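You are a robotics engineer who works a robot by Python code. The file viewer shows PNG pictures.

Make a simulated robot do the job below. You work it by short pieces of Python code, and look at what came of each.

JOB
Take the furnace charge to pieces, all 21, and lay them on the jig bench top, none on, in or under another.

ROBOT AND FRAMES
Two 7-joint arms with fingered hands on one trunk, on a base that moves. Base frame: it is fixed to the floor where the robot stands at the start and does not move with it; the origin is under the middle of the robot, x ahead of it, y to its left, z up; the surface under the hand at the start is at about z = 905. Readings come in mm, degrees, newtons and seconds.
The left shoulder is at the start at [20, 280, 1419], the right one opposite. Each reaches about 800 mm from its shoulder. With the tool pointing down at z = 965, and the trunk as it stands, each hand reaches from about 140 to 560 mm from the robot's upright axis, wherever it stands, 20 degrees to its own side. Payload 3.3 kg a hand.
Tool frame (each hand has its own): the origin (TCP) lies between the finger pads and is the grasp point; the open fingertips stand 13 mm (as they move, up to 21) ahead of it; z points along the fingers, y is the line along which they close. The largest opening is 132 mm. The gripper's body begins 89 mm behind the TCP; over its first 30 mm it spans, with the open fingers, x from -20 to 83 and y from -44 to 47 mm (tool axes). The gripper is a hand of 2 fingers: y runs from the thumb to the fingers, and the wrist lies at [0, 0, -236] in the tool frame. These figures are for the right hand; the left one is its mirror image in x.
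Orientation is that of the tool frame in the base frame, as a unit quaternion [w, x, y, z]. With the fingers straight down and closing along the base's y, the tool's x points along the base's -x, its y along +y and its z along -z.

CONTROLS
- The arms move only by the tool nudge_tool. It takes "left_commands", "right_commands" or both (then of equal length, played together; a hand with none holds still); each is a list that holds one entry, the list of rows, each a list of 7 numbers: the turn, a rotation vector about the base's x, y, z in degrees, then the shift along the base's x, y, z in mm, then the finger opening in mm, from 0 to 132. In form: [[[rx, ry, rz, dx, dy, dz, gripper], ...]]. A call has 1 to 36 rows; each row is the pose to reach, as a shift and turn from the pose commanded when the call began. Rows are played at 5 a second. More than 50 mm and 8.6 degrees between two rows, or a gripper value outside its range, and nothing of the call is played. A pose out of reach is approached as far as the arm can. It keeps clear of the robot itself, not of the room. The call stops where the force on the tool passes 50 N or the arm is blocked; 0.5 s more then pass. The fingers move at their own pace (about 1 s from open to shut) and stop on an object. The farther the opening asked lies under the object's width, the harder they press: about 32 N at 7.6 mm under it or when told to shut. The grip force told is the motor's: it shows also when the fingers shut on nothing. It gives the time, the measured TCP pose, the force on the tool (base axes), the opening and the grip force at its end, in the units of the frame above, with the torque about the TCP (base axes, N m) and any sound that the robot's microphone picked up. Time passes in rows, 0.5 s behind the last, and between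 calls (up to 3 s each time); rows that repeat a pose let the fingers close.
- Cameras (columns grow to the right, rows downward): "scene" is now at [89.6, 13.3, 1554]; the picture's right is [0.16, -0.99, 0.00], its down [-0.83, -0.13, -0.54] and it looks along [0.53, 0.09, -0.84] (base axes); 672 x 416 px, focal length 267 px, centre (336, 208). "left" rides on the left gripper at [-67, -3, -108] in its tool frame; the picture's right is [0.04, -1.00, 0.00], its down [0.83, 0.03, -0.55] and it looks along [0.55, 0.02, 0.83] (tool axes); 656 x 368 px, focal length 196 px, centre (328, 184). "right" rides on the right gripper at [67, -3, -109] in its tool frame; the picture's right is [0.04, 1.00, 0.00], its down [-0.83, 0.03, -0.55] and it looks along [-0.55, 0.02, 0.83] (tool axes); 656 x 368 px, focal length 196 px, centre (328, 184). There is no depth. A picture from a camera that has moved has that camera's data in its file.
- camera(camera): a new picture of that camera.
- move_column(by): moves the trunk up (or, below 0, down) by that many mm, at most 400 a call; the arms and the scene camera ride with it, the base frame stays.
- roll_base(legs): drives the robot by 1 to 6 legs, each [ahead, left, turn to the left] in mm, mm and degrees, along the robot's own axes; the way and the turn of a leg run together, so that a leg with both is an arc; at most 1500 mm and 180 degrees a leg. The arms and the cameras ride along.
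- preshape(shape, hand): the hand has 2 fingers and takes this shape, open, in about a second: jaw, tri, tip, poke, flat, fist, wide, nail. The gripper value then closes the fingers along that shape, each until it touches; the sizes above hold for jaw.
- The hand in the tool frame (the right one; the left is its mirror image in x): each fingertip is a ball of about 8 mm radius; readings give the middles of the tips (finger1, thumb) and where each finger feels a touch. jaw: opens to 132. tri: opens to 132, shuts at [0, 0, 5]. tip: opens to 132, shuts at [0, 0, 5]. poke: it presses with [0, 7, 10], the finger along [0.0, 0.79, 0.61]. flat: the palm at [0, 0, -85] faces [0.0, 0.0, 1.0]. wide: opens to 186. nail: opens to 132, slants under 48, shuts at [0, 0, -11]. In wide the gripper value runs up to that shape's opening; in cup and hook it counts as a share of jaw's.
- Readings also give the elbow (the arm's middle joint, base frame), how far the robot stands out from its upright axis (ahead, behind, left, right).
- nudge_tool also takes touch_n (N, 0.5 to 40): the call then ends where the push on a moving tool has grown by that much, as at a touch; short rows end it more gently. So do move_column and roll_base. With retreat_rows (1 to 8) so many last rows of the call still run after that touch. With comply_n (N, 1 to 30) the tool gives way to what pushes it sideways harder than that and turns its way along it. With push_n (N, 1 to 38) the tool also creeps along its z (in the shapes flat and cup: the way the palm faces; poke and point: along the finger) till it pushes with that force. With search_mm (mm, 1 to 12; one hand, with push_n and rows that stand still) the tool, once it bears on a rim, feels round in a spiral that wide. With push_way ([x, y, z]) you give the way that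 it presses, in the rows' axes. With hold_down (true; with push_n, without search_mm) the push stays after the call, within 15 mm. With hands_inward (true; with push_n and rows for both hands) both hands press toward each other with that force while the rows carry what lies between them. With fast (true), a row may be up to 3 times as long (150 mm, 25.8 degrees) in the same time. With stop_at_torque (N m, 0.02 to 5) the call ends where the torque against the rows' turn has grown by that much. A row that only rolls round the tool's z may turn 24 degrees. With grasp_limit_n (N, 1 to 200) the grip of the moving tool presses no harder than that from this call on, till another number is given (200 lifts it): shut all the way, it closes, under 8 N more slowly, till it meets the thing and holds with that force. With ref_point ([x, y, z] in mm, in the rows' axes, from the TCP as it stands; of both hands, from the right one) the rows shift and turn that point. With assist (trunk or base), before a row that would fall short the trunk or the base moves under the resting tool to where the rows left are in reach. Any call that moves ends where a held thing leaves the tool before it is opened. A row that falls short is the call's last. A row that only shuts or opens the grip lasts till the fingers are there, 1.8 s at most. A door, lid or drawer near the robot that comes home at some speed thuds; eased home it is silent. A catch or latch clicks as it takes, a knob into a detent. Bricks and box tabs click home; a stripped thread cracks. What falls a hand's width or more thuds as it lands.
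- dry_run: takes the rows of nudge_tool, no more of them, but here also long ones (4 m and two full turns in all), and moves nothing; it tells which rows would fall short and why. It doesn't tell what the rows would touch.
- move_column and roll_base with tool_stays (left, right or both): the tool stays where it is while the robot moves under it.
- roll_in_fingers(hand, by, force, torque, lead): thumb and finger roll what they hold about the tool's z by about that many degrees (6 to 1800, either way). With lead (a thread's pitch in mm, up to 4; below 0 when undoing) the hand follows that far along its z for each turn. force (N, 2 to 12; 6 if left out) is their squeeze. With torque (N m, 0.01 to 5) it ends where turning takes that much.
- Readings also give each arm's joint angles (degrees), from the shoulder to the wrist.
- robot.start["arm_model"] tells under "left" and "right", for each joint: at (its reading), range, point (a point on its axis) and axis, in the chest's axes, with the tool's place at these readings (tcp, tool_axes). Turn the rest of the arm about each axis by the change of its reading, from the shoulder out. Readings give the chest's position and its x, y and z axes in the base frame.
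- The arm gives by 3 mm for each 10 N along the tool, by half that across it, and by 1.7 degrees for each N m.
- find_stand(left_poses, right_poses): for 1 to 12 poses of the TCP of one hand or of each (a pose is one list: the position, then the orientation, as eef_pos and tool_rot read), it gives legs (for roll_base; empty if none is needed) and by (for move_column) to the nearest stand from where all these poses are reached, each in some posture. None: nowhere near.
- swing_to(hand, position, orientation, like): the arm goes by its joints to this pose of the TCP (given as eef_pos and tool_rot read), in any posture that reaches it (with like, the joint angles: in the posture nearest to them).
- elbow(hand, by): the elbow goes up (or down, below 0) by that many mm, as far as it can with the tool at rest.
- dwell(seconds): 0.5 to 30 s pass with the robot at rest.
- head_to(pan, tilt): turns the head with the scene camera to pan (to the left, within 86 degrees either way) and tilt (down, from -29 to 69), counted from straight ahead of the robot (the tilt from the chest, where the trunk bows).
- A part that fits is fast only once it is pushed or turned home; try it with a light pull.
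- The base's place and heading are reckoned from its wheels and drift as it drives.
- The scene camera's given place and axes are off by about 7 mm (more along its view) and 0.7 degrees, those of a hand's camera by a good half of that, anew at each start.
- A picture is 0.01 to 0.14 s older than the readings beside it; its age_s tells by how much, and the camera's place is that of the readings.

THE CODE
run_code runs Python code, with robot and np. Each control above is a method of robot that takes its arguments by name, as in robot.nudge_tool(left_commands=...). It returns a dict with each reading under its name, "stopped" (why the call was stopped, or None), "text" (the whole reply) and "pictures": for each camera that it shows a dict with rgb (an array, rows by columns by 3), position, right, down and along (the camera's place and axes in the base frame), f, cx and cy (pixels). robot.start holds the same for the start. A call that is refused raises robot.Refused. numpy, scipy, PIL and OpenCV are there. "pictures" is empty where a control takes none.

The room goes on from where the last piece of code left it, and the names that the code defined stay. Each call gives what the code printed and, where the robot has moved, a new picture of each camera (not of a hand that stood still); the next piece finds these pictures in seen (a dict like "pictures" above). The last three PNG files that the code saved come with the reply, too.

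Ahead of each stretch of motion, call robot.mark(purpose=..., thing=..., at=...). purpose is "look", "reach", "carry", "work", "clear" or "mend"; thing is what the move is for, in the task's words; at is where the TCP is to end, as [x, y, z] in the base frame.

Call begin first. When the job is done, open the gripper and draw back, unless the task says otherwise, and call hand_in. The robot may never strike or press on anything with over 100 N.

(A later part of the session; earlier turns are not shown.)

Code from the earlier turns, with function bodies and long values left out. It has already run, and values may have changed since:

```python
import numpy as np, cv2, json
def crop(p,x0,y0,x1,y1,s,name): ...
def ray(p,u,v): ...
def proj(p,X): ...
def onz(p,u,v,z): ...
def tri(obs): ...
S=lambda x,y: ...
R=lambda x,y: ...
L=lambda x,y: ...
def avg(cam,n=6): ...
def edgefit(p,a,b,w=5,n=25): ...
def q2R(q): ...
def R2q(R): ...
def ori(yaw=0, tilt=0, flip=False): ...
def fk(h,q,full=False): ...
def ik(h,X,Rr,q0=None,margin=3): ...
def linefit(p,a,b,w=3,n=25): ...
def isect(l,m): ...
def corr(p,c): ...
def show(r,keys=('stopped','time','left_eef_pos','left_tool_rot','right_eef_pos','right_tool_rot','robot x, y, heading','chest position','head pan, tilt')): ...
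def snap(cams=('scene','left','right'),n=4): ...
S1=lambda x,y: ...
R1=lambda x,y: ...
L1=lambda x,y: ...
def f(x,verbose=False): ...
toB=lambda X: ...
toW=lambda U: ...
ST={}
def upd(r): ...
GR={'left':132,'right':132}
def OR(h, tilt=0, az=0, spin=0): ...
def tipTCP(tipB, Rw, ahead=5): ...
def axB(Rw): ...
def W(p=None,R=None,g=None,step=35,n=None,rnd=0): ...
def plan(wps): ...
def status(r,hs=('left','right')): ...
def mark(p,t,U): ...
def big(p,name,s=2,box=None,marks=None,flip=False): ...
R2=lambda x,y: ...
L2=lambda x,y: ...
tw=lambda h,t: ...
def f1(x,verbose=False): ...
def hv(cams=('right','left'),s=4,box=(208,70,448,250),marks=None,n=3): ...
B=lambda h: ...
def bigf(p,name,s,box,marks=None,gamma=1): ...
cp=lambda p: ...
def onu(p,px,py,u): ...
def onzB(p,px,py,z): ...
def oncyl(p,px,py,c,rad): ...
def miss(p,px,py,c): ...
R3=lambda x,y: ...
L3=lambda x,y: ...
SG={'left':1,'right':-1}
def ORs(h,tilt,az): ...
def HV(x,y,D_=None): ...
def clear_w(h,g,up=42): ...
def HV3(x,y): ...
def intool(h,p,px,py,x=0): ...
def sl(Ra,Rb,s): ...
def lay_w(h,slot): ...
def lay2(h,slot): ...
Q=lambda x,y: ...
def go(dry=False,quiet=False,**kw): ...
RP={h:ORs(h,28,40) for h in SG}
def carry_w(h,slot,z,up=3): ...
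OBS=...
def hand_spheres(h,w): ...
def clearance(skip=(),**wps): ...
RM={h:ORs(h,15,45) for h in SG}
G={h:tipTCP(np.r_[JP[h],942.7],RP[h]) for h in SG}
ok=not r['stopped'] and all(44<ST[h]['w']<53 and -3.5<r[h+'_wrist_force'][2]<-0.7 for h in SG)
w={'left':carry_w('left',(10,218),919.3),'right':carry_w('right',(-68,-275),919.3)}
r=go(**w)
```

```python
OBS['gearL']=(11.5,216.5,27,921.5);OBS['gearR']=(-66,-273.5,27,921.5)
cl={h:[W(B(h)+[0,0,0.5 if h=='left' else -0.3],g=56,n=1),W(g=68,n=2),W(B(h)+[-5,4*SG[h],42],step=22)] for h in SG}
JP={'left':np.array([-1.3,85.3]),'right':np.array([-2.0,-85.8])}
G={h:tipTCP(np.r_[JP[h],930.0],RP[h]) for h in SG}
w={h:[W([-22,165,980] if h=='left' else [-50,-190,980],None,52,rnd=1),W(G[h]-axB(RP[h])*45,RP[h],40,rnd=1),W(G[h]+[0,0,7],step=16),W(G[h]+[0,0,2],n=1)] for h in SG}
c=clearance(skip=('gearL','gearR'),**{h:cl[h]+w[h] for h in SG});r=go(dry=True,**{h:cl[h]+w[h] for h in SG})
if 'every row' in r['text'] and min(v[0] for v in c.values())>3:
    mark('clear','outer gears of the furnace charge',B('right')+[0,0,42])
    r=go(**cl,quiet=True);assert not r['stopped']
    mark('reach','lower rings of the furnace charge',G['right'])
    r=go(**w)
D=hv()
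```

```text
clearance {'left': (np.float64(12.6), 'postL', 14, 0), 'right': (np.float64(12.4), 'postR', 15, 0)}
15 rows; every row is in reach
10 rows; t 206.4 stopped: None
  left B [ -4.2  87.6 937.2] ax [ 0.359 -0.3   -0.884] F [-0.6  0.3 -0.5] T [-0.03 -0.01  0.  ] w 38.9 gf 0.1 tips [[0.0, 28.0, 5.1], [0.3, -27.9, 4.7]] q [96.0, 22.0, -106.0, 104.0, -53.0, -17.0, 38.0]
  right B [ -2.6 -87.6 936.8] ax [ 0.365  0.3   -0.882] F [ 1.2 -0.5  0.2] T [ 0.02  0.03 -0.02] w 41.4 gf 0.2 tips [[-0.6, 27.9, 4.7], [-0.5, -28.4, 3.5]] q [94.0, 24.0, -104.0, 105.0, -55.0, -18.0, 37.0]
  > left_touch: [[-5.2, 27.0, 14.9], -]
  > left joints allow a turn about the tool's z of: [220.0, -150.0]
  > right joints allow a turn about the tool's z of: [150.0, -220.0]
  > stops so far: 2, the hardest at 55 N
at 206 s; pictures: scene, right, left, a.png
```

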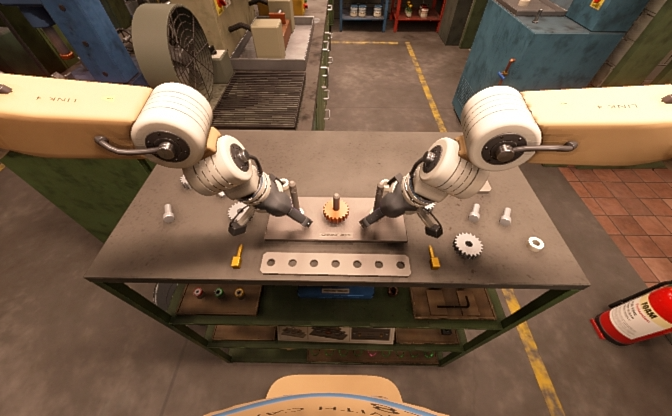

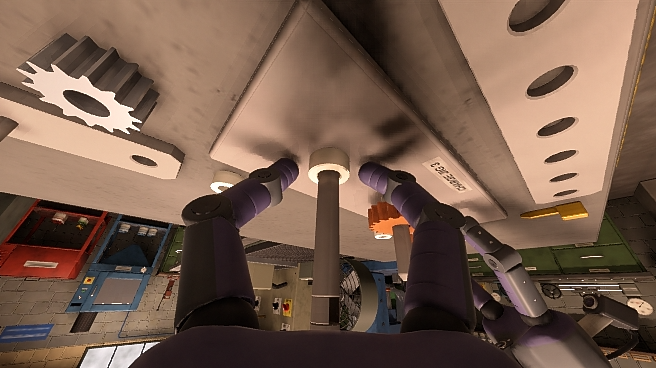

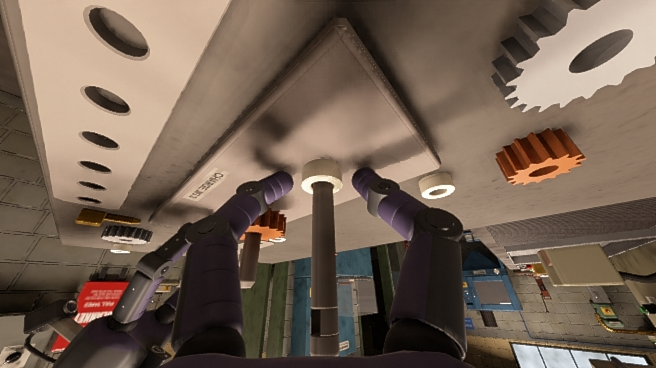

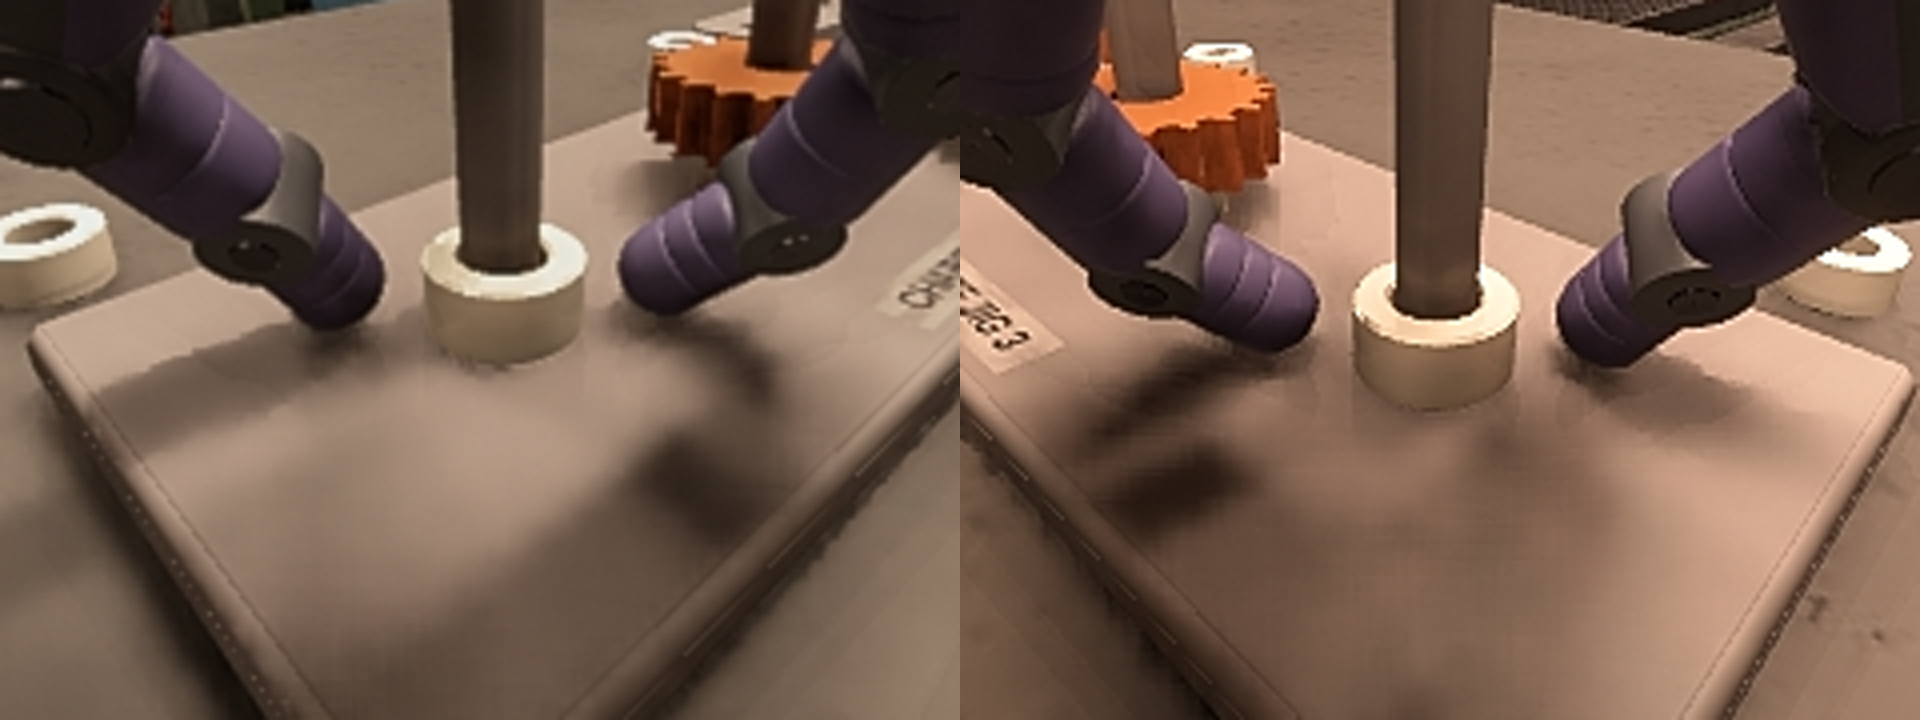

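```python
mark('reach','lower rings of the furnace charge',B('right'))
r=go(left=[W(g=32,n=1),W(g=0),W(n=4)],right=[W(B('right')+[0,0,-1.4],g=32,n=1),W(g=0),W(n=4)],grasp_limit_n=10)
D=hv()
```

```text
6 rows; t 208.7 stopped: None
  left B [ -4.3  87.5 937. ] ax [ 0.359 -0.3   -0.884] F [ 0.7  0.1 -0.5] T [-0.03 -0.    0.02] w 24.9 gf 9.6 tips [[-0.1, 19.4, 4.7], [0.1, -19.9, 3.5]] q [95.0, 22.0, -106.0, 104.0, -53.0, -18.0, 38.0]
  right B [ -3.8 -85.8 935.6] ax [ 0.363  0.3   -0.882] F [ 0.3 -0.6  3.5] T [-0.04 -0.03  0.01] w 26.0 gf 10.0 tips [[-0.4, 17.9, 3.5], [-0.2, -20.3, 3.8]] q [94.0, 24.0, -105.0, 105.0, -54.0, -18.0, 37.0]
  > left_mean force: [0.04, -0.18, -0.07]
  > left_touch: [[0.6, 13.3, 4.6], [0.3, -14.5, 3.8]]
  > right_mean force: [-0.45, -0.72, 2.12]
  > right_touch: [[-0.4, 13.0, 4.8], [0.1, -17.2, 6.3]]
  > left joints allow a turn about the tool's z of: [220.0, -150.0]
  > right joints allow a turn about the tool's z of: [150.0, -220.0]
  > stops so far: 2, the hardest at 55 N
at 209 s; pictures: scene, right, left, a.png
```

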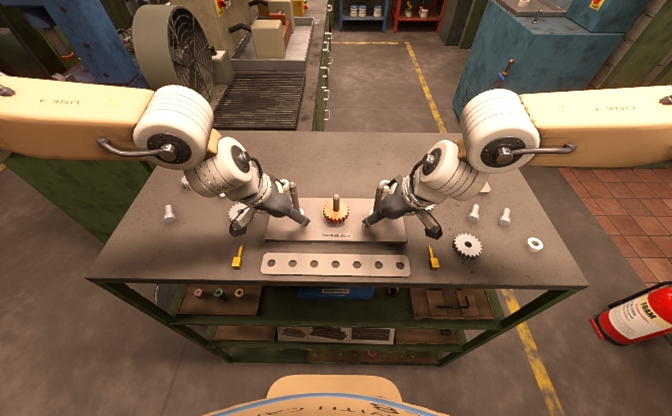

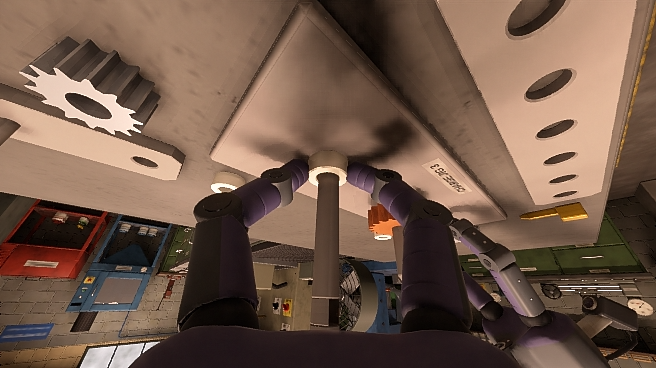

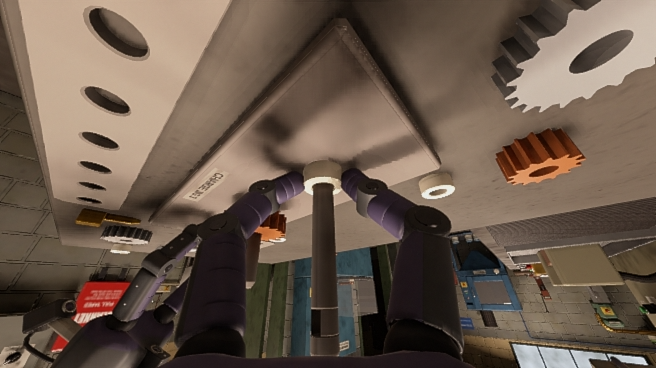

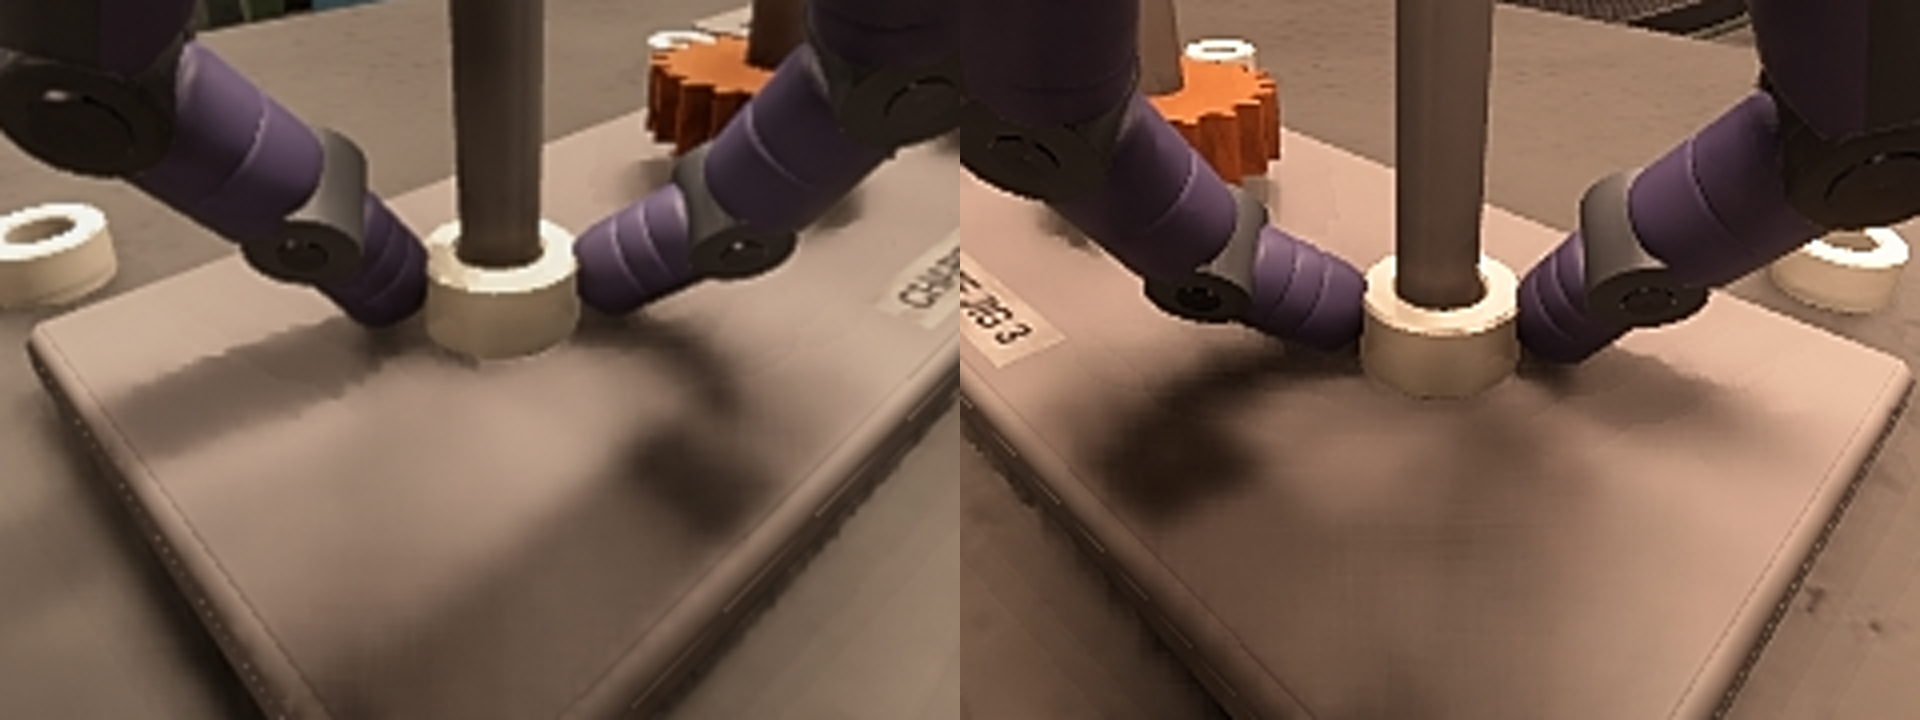

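```python
print(B('left'),B('right'),GR,OBS)
```

```text
[ -3.83969561  87.25862263 936.83710189] [ -3.33621215 -87.40910548 935.16815112] {'left': np.float64(0.0), 'right': np.float64(0.0)} {'postL': (-1.5, 85, 7, 1026), 'postR': (-2, -85, 7, 1026), 'postM': (-1.7, 0, 7, 994), 'gearL': (11.5, 216.5, 27, 921.5), 'gearR': (-66, -273.5, 27, 921.5), 'gearM': (-1.7, 0, 27, 950.5), 'pinionCu': (100, 201, 20.5, 927.5), 'pinionL': (109, 366, 20.5, 927.5), 'pinionR': (36, -204, 20.5, 927.5), 'pF1': (94, 300, 11, 926), 'pF2': (82, 287, 7, 920), 'pF3': (70, 274, 7, 919), 'pL1': (-5, 373, 11, 926), 'pL2': (12, 382, 7, 920), 'pL3': (28, 391, 7, 919), 'pRa1': (-3, -375, 11, 926), 'pRa2': (14, -385, 7, 920), 'pRa3': (31, -395, 7, 919), 'pRb1': (11, -309, 11, 926), 'pRb2': (28, -319, 7, 920), 'pRb3': (45, -329, 7, 919), 'cL1': (-113, 195, 12, 921), 'cL2': (-92, 195, 5, 916), 'cL3': (-74, 195, 5, 916), 'cR1': (-113, -195, 12, 921), 'cR2': (-92, -195, 5, 916), 'cR3': (-74, -195, 5, 916), 'h1': (112, -290, 6, 951), 'h2': (112, -270, 6, 951), 'h3': (112, -250, 6, 951), 'ringL1': (104, 133.5, 14, 920), 'ringR1': (104, -124.5, 14, 920), 'ringM1': (-61, -415, 14, 920)}
at 209 s; pictures: none, as the robot has not moved
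```

```python
SL={'left':(-95,335),'right':(-85,-350)}
def path(h,slot,ztop,z):
    p=B(h);s=np.array([slot[0],slot[1],z]);top=np.r_[p[:2],ztop];d=s[:2]-p[:2];L=np.linalg.norm(d);e=d/L
    a=np.r_[p[:2]+e*min(L*.7,max(L-70,75)),ztop-15]
    return [W(top,step=16),W(a,step=30,rnd=1),W(s+[-e[0]*4,-e[1]*4,42],step=32,rnd=1),W(s+[0,0,8],step=18),W(s,step=4)]
wl=path('left',SL['left'],1054,920);wr=path('right',SL['right'],1054,920)
clearance(skip=('postL','postR'),left=wl,right=wr)
go(dry=True,left=wl,right=wr)
D=hv()
bigf(robot.camera(camera='scene')['pictures']['scene'],'b.png',2,(0,0,672,416))
```

```text
clearance {'left': (np.float64(32.6), 'gearM', 1, 4), 'right': (np.float64(11.4), 'ringM1', 23, 23)}
23 rows; every row is in reach
Traceback (most recent call last):
  File "code81", line 10, in <module>
    bigf(robot.camera(camera='scene')['pictures']['scene'],'b.png',2,(0,0,672,416))
    ~~~~^^^^^^^^^^^^^^^^^^^^^^^^^^^^^^^^^^^^^^^^^^^^^^^^^^^^^^^^^^^^^^^^^^^^^^^^^^^
  File "code17", line 5, in bigf
    if p['cam']!='scene': im=im[::-1,::-1]
       ~^^^^^^^
KeyError: 'cam'
at 209 s; pictures: scene, a.png, b.png
```

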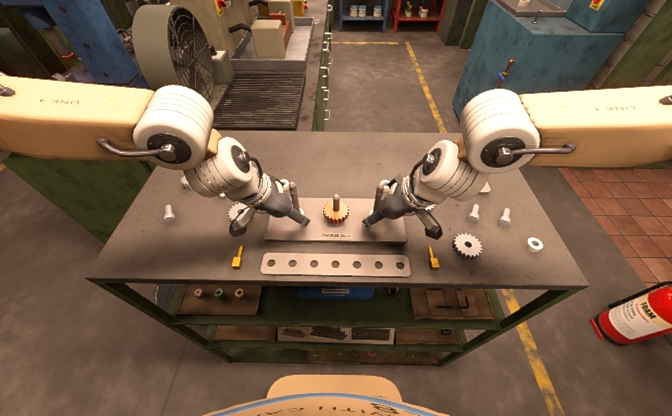

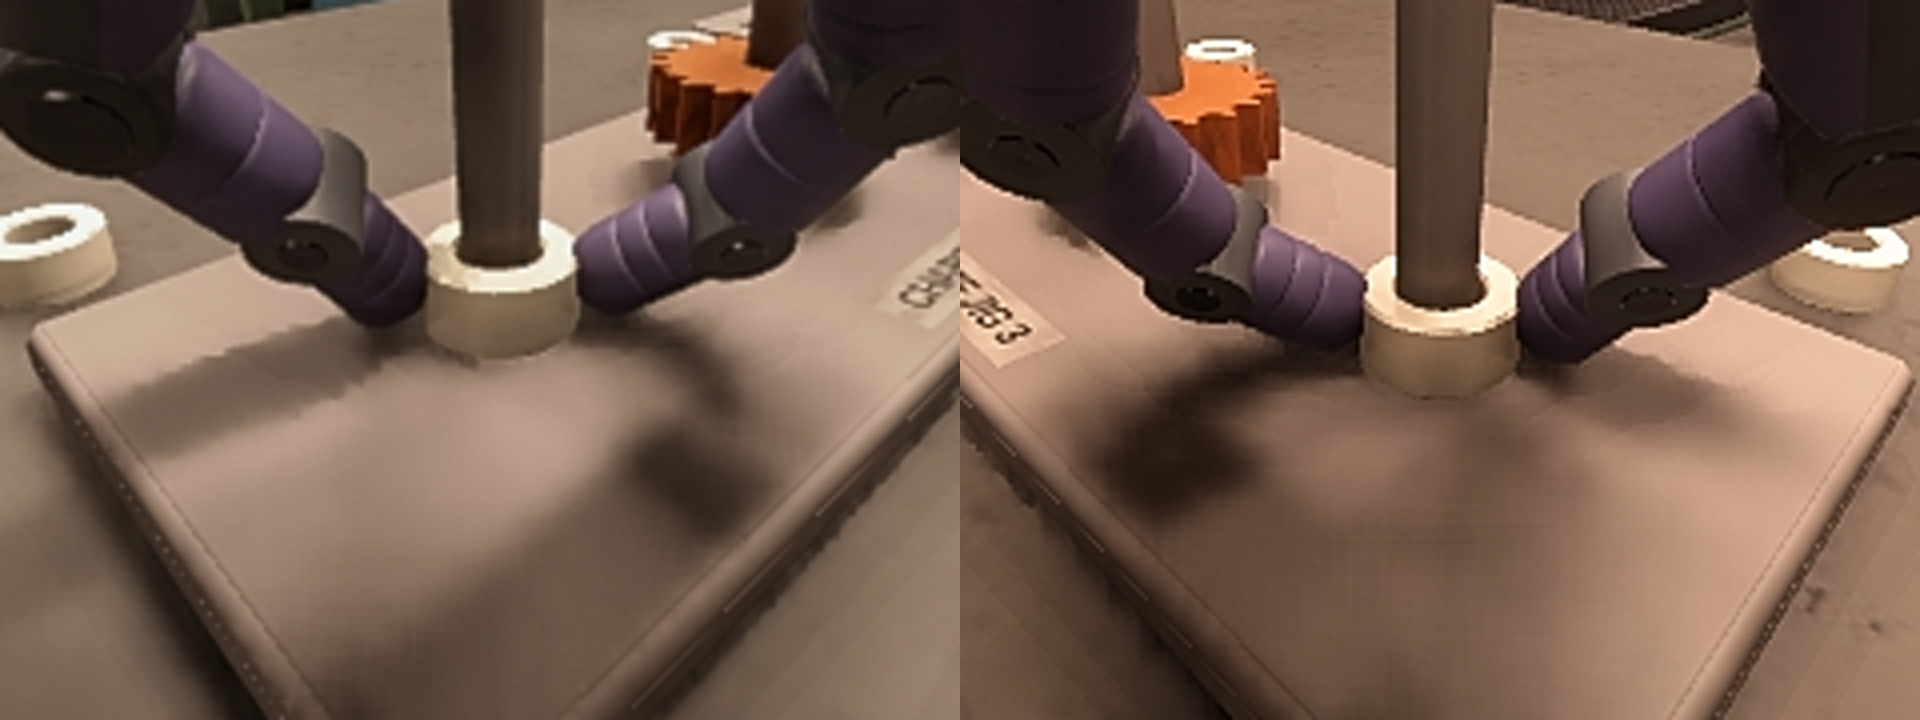

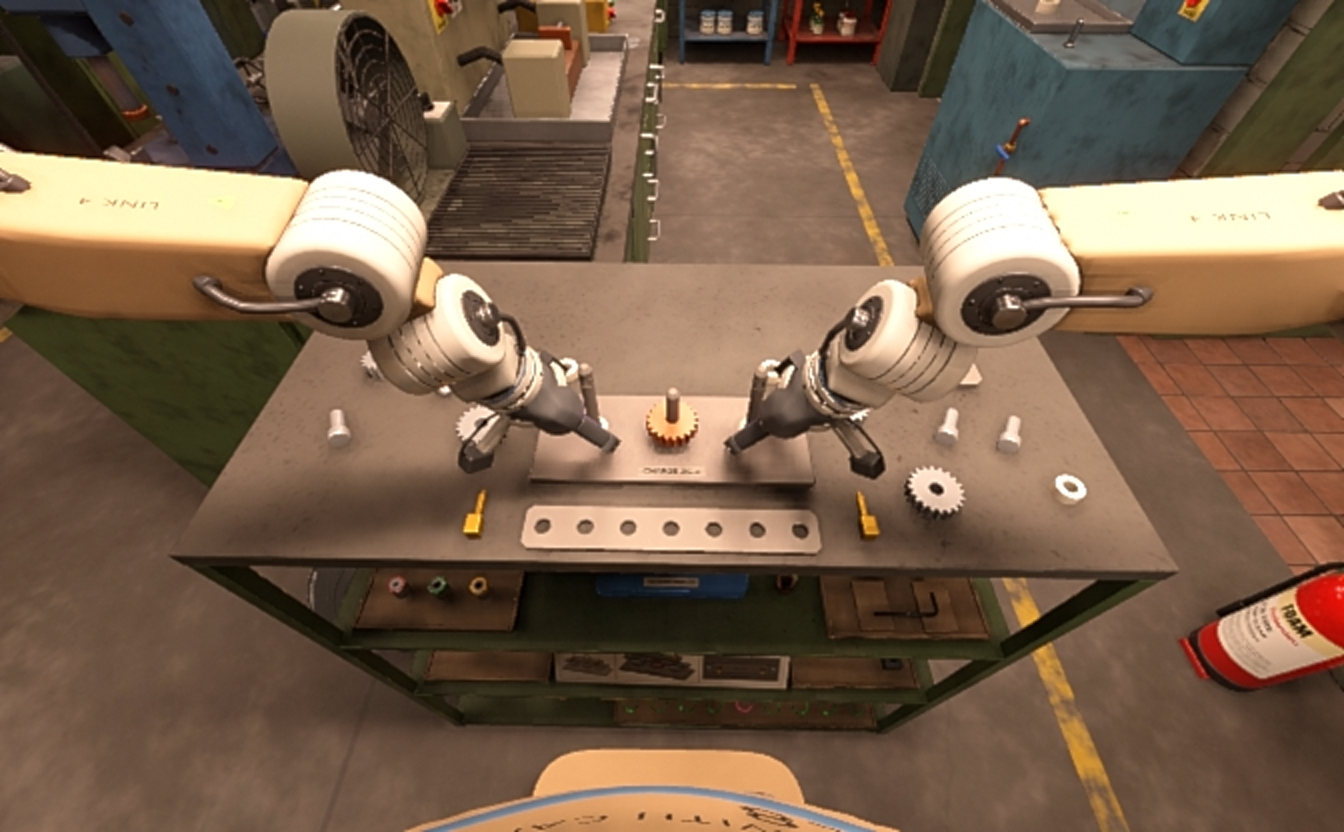

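```python
def rel(slot,z,g=42): 
    s=np.r_[slot,z]; return [W(s,g=g,n=2),W(s+[0,0,42],g=g)]
for s in [(-85,-350),(-95,-345),(-105,-345),(-100,-335),(-110,-350),(-100,-355)]:
    print(s,end=' ');clearance(skip=('postL','postR'),right=path('right',s,1054,920)+rel(s,920))
for s in [(-95,335),(-95,385),(-85,400)]:
    print(s,end=' ');clearance(skip=('postL','postR','gearM'),left=path('left',s,1054,920)+rel(s,920))
    go(dry=True,left=path('left',s,1054,920))
```

```text
(-85, -350) clearance {'right': (np.float64(7.5), 'ringM1', 25, 23)}
(-95, -345) clearance {'right': (np.float64(12.0), 'ringM1', 25, 23)}
(-105, -345) clearance {'right': (np.float64(15.7), 'ringM1', 25, 23)}
(-100, -335) clearance {'right': (np.float64(20.4), 'ringM1', 25, 24)}
(-110, -350) clearance {'right': (np.float64(15.3), 'ringM1', 25, 23)}
(-100, -355) clearance {'right': (np.float64(7.2), 'ringM1', 25, 21)}
(-95, 335) clearance {'left': (np.float64(45.2), 'pL1', 25, 21)}
23 rows; every row is in reach
(-95, 385) clearance {'left': (np.float64(52.6), 'postM', 1, 4)}
24 rows; every row is in reach
(-85, 400) clearance {'left': (np.float64(52.6), 'postM', 1, 4)}
24 rows; every row is in reach
at 209 s; pictures: scene
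```

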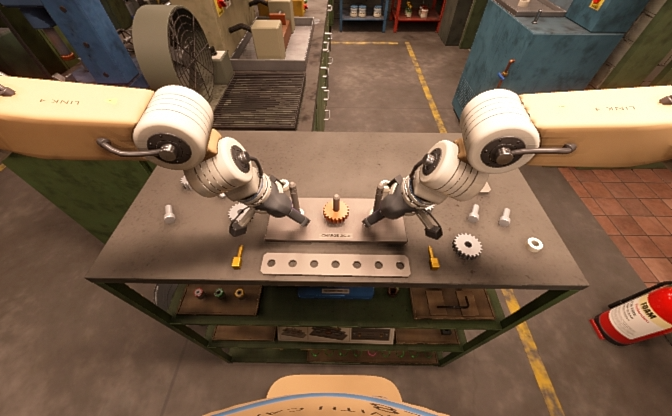

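```python
SL={'left':(-90,385),'right':(-98,-340)}
def path(h,slot,ztop,z):
    p=B(h);s=np.array([slot[0],slot[1],z]);top=np.r_[p[:2],ztop];d=s[:2]-p[:2];L=np.linalg.norm(d);e=d/L
    a=np.r_[p[:2]+e*min(L*.7,max(L-70,75)),ztop-15]
    return [W(p+[0,0,8],step=4),W(top,step=13),W(a,step=30,rnd=1),W(s+[-e[0]*4,-e[1]*4,42],step=32,rnd=1),W(s+[0,0,8],step=18),W(s,step=4)]
wl=path('left',SL['left'],1054,920.5);wr=path('right',SL['right'],1054,919.5)
mark('carry','lower spacer rings of the outer posts',np.r_[SL['left'],920])
r=go(left=wl,right=wr)
D=hv()
```

```text
27 rows; t 215.3 stopped: None
  left B [-88.4 384.5 919. ] ax [ 0.366 -0.299 -0.881] F [-0.3  0.6  3.4] T [ 0.02 -0.04  0.03] w 26.1 gf 9.0 tips [[0.1, 18.0, 3.9], [-0.5, -20.8, 4.2]] q [96.0, 82.0, -112.0, 118.0, -47.0, -4.0, -9.0]
  right B [ -98.8 -338.5  917.8] ax [ 0.363  0.299 -0.882] F [-0.  -1.1  1.9] T [-0.02 -0.03  0.  ] w 26.9 gf 4.5 tips [[-0.3, 18.2, 3.7], [-0.2, -20.3, 3.8]] q [92.0, 80.0, -109.0, 125.0, -47.0, -10.0, -1.0]
  > left_touch: [[0.5, 12.4, 5.3], [-1.1, -18.9, 8.2]]
  > right_touch: [[-0.9, 13.0, 5.0], [-0.4, -17.1, 7.4]]
  > left joints allow a turn about the tool's z of: [160.0, -180.0]
  > right joints allow a turn about the tool's z of: [170.0, -170.0]
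  > stops so far: 2, the hardest at 55 N
at 215 s; pictures: scene, right, left, a.png
```

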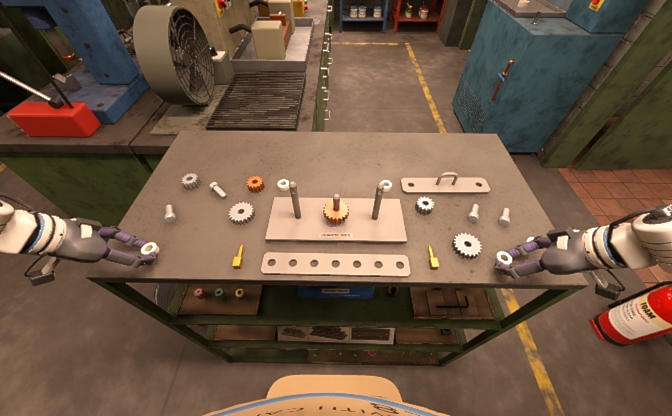

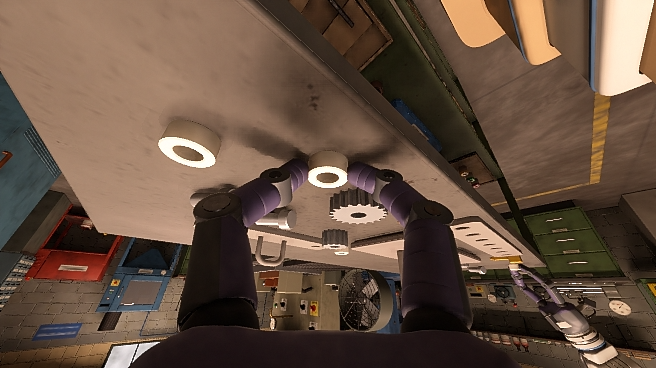

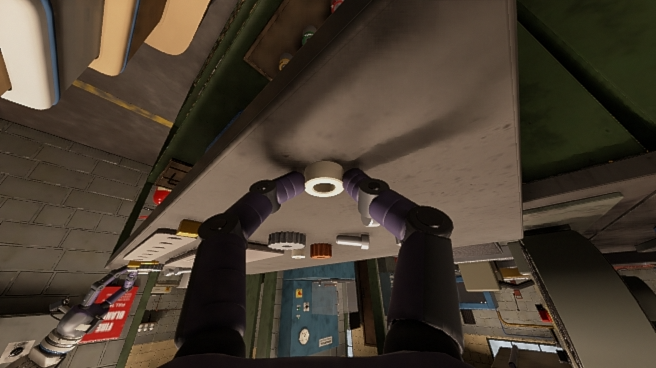

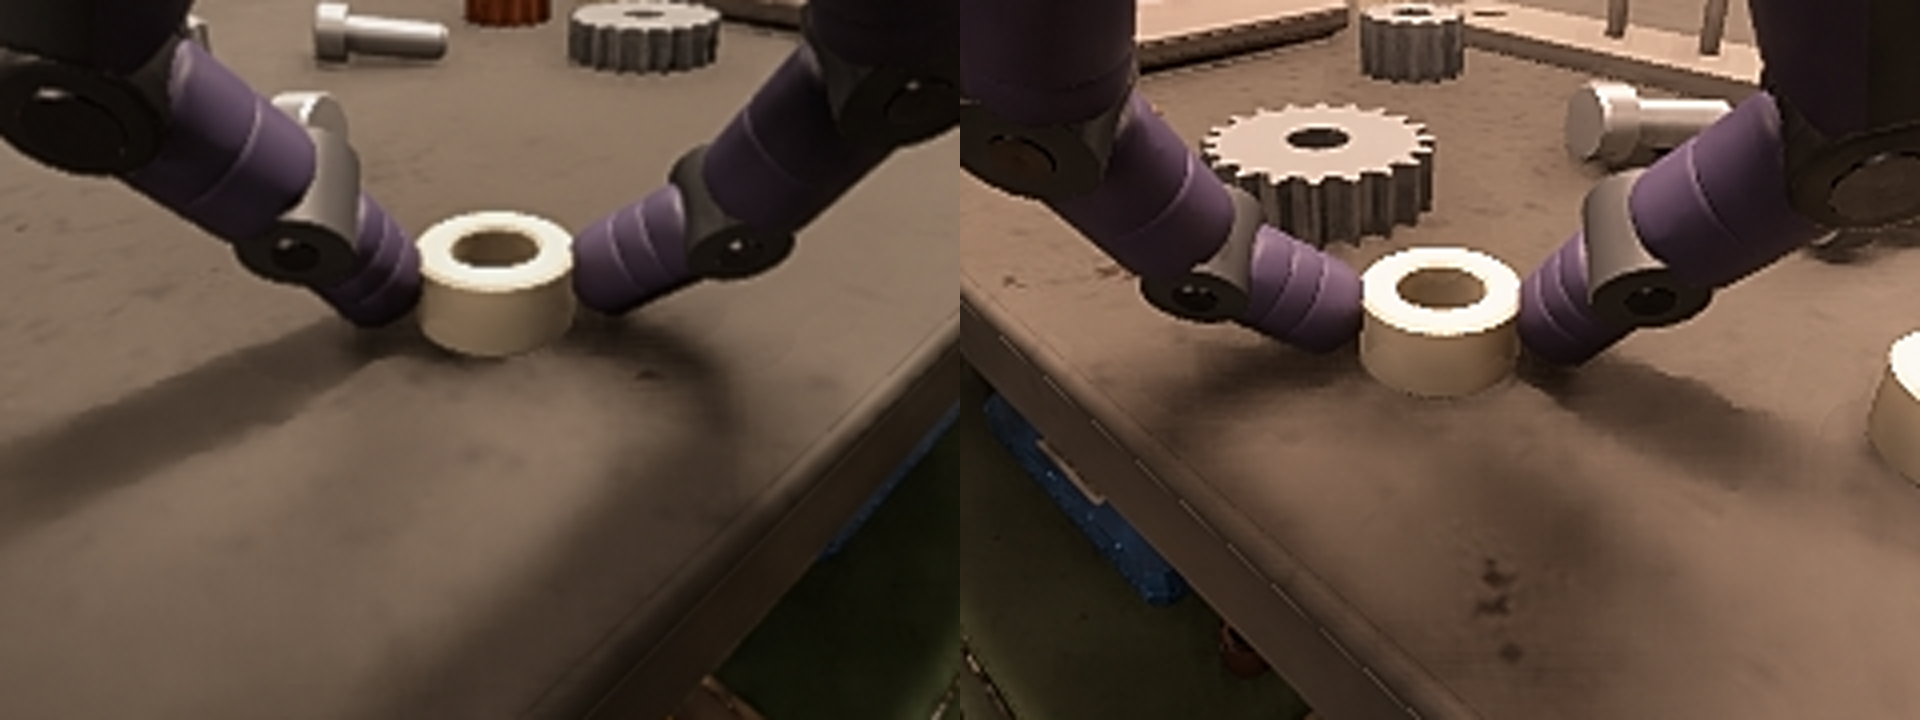

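```python
OBS['ringL2']=(-86,382,14,920);OBS['ringR2']=(-96,-336,14,920)
pl=B('left');pr=B('right')
tg=tipTCP((-1.5,0,942),RM['left']);print(tg)
wl=[W(pl,g=42,n=2),W(pl+[0,0,45],g=42,step=23,rnd=1),W((-75,150,1030),R=sl(RP['left'],RM['left'],.7),g=62,step=40,rnd=1),W((-25,15,1025),R=RM['left'],g=68,step=35,rnd=1),W(tg+[0,0,30],R=RM['left'],g=68,step=22)]
wr=[W(pr,g=42,n=2),W(pr+[0,0,45],g=42,step=23,rnd=1),W((-95,-300,1000),R=sl(RP['right'],RM['right'],.5),g=42,rnd=1),W((-90,-260,1025),R=sl(RP['right'],RM['right'],.8),g=41,rnd=1),W((-85,-230,1035),R=RM['right'],g=40)]
clearance(skip=('ringL2','ringR2'),left=wl,right=wr);go(dry=True,left=wl,right=wr)
clearance(skip=('ringL2','ringR2','gearM'),left=wl+[W(tg,g=68)])
p=snap(('scene',),3)['scene'];bigf(p,'b.png',5,(250,160,430,290))
```

```text
[-2.41506351e+00  9.15063509e-01  9.46829629e+02]
clearance {'left': (np.float64(-9.0), 'postL', 15, 18), 'right': (np.float64(16.3), 'ringM1', 2, 24)}
19 rows; every row is in reach
clearance {'left': (np.float64(-9.0), 'postL', 15, 18)}
at 215 s; pictures: scene, b.png
```

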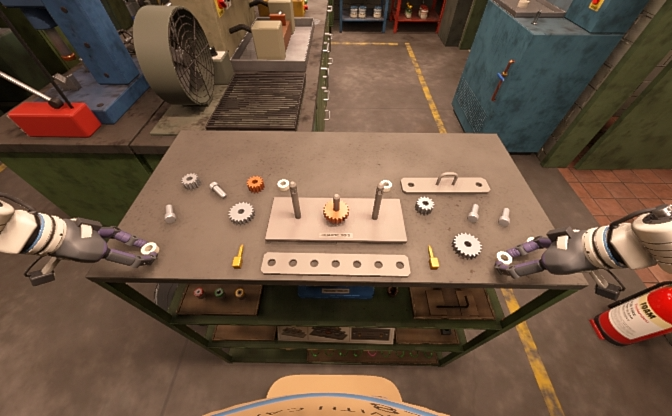

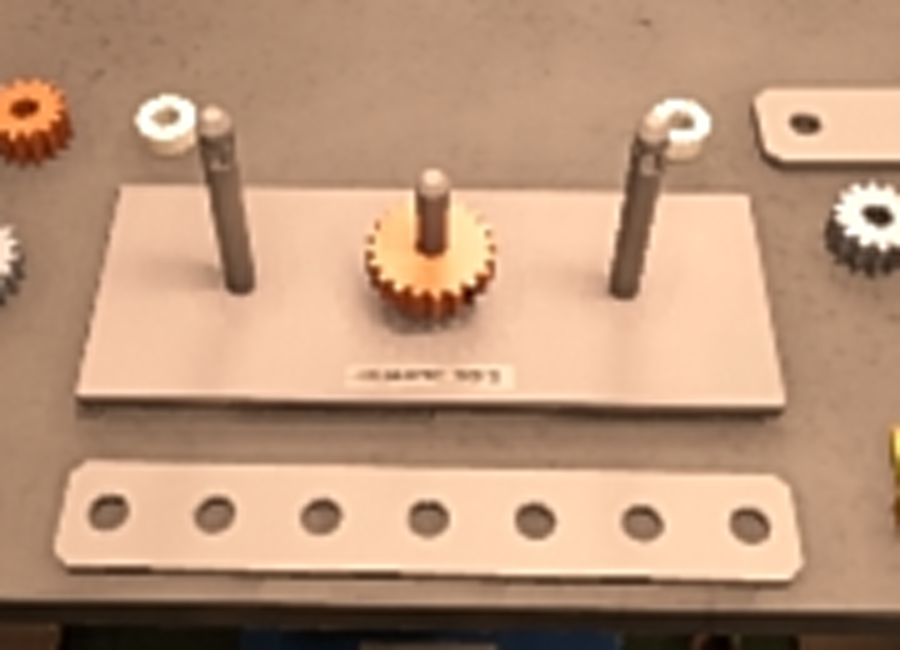

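```python
for a,b,c in [((-75,160,1040),(-45,30,1045),(-8,3,1010)),((-90,160,1030),(-70,30,1030),(-15,3,1005)),((-60,170,1050),(-20,40,1055),(-5,3,1020))]:
    wl=[W(pl,g=42,n=2),W(pl+[0,0,45],g=42,step=23,rnd=1),W(a,R=sl(RP['left'],RM['left'],.7),g=62,step=40,rnd=1),W(b,R=RM['left'],g=68,step=35,rnd=1),W(c,R=RM['left'],g=68,step=28,rnd=1),W(tg+[0,0,25],R=RM['left'],g=68,step=20)]
    clearance(skip=('ringL2','ringR2'),left=wl);go(dry=True,left=wl)
```

```text
clearance {'left': (np.float64(7.7), 'postL', 14, 17)}
19 rows; every row is in reach
clearance {'left': (np.float64(8.3), 'postL', 16, 23)}
19 rows; every row is in reach
clearance {'left': (np.float64(12.3), 'postL', 14, 17)}
19 rows; every row is in reach
at 215 s; pictures: scene
```

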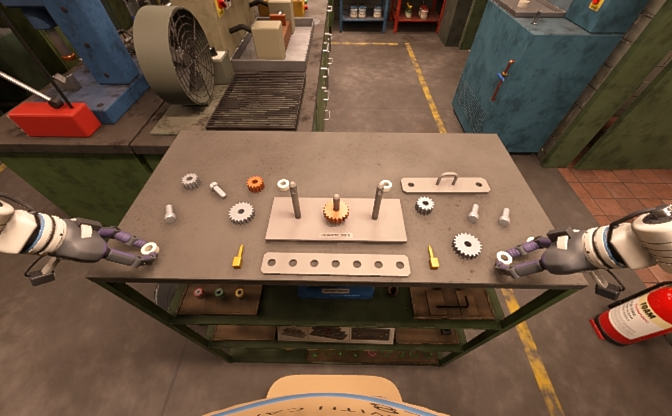

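```python
mark('clear','lower spacer rings',pl+[0,0,45])
r=go(left=[W(pl,g=42,n=2),W(pl+[0,0,42],g=42,step=21)],right=[W(pr,g=42,n=2),W(pr+[0,0,42],g=42,step=21)],quiet=True)
print(r['stopped'])
if not r['stopped']:
    wl=[W((-60,175,1056),R=sl(RP['left'],RM['left'],.7),g=62,step=40,rnd=1),W((-20,35,1060),R=RM['left'],g=68,step=35,rnd=1),W((-5,3,1020),R=RM['left'],g=68,step=28,rnd=1),W(tg+[0,0,22],R=RM['left'],g=68,step=20)]
    wr=[W((-92,-290,1010),R=sl(RP['right'],RM['right'],.5),g=42,rnd=1),W((-84,-255,1038),R=sl(RP['right'],RM['right'],.8),g=41,rnd=1),W((-79,-235,1048),R=RM['right'],g=40,rnd=1),W((-75,-220,1052),R=RM['right'],g=40)]
    c=clearance(left=wl,right=wr)
    if min(c['left'][0],c['right'][0])>8:
        mark('reach','middle copper gear',tg)
        r=go(left=wl,right=wr)
D=hv()
```

```text
None
clearance {'left': (np.float64(11.9), 'gearM', 16, 0), 'right': (np.float64(33.3), 'ringR2', 1, 17)}
16 rows; t 221.7 stopped: None
  left B [-4.000e-01  2.100e+00  9.676e+02] ax [ 0.186 -0.187 -0.965] F [ 0.2 -0.1 -0.1] T [ 0.   -0.03  0.02] w 67.5 gf 0.0 tips [[0.6, 41.9, 5.0], [0.0, -42.1, 4.2]] q [103.0, -4.0, -107.0, 74.0, -64.0, 7.0, 36.0]
  right B [ -75.8 -220.6 1051.7] ax [ 0.18   0.187 -0.966] F [-0.3 -1.6  0.3] T [0.   0.   0.01] w 41.3 gf 0.1 tips [[0.2, 27.7, 4.8], [-0.3, -29.5, 5.2]] q [119.0, 43.0, -103.0, 121.0, -72.0, 12.0, 35.0]
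  > left joints allow a turn about the tool's z of: [160.0, -150.0]
  > right joints allow a turn about the tool's z of: [140.0, -210.0]
  > stops so far: 2, the hardest at 55 N
at 222 s; pictures: scene, right, left, a.png
```

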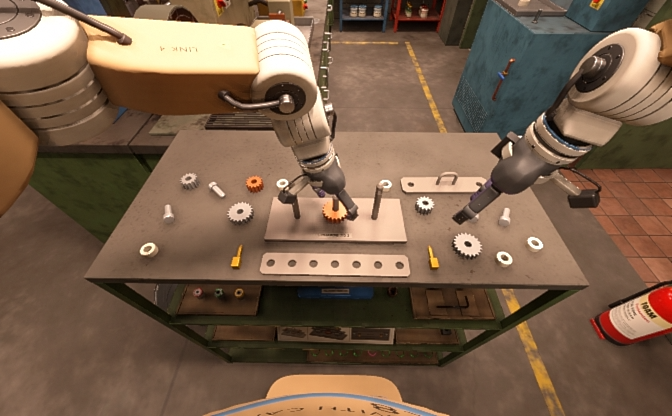

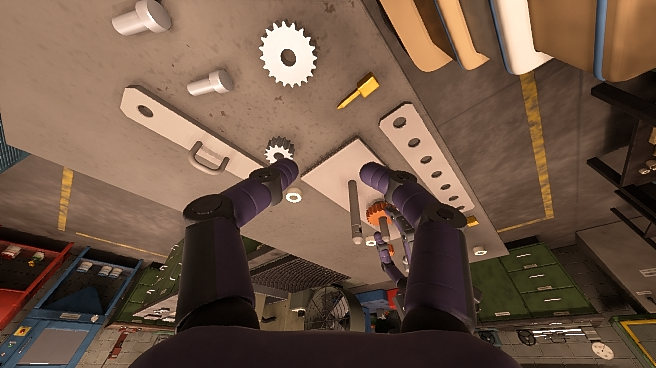

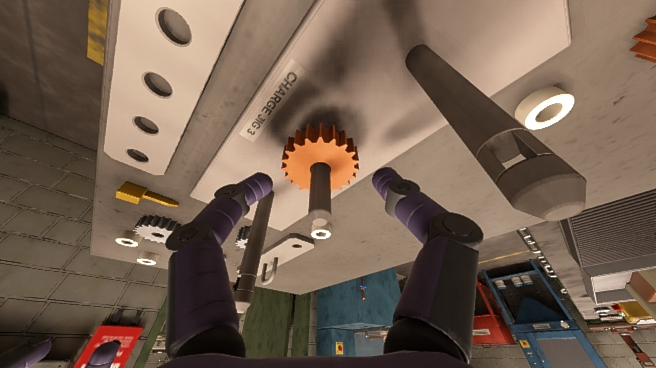

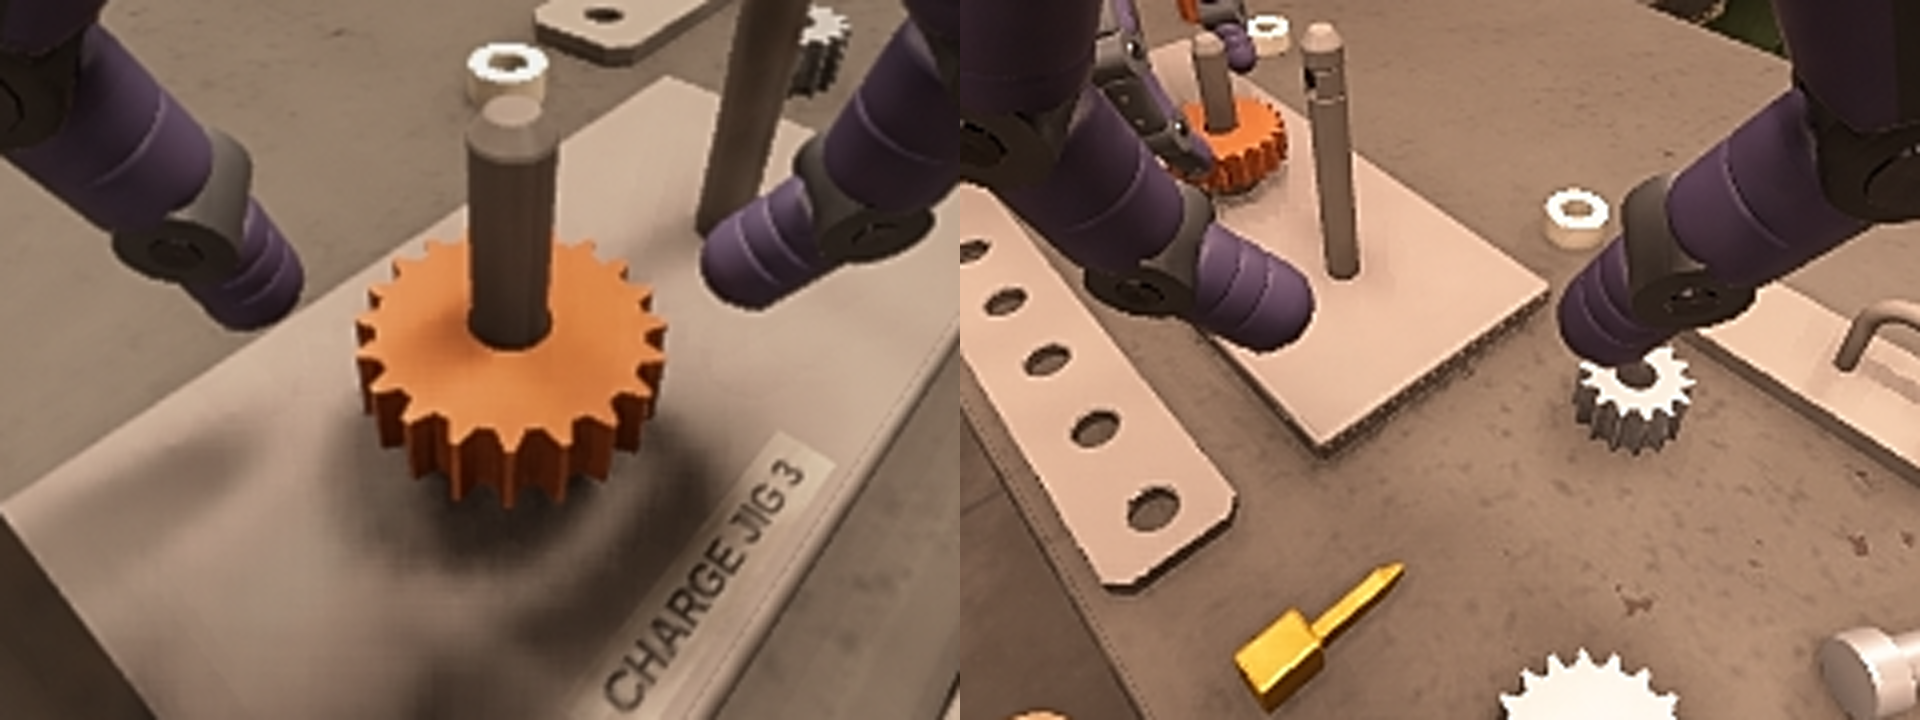

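```python
try: print(onzB(D['left'],(320.25,167),953))
except Exception as e: print(e)
tg=np.array([-2.0,1.2,946.8])
r=go(left=[W(tg+[0,0,6],g=68,step=16),W(tg,g=62,n=1),W(tg,g=58,n=1),W(tg,g=0,n=1),W(tg,g=0,n=1)],grasp_limit_n=13)
D=hv()
```

```text
onzB() missing 1 required positional argument: 'z'
5 rows; t 223.6 stopped: None
  left B [-2.000e+00  2.000e-01  9.454e+02] ax [ 0.186 -0.187 -0.965] F [ 1.8 -0.5 -0.2] T [ 0.01 -0.    0.01] w 49.4 gf 12.5 tips [[-0.1, 32.0, 5.4], [-0.4, -34.0, 4.1]] q [100.0, -4.0, -108.0, 73.0, -62.0, 5.0, 35.0]
  > left_mean force: [0.11, -0.06, -0.09]
  > left_touch: [[-1.0, 27.3, 5.3], [-0.7, -27.7, 4.1]]
  > right_mean force: [-0.1, -0.01, -0.04]
  > left joints allow a turn about the tool's z of: [150.0, -150.0]
  > stops so far: 2, the hardest at 55 N
at 224 s; pictures: scene, left, a.png
```

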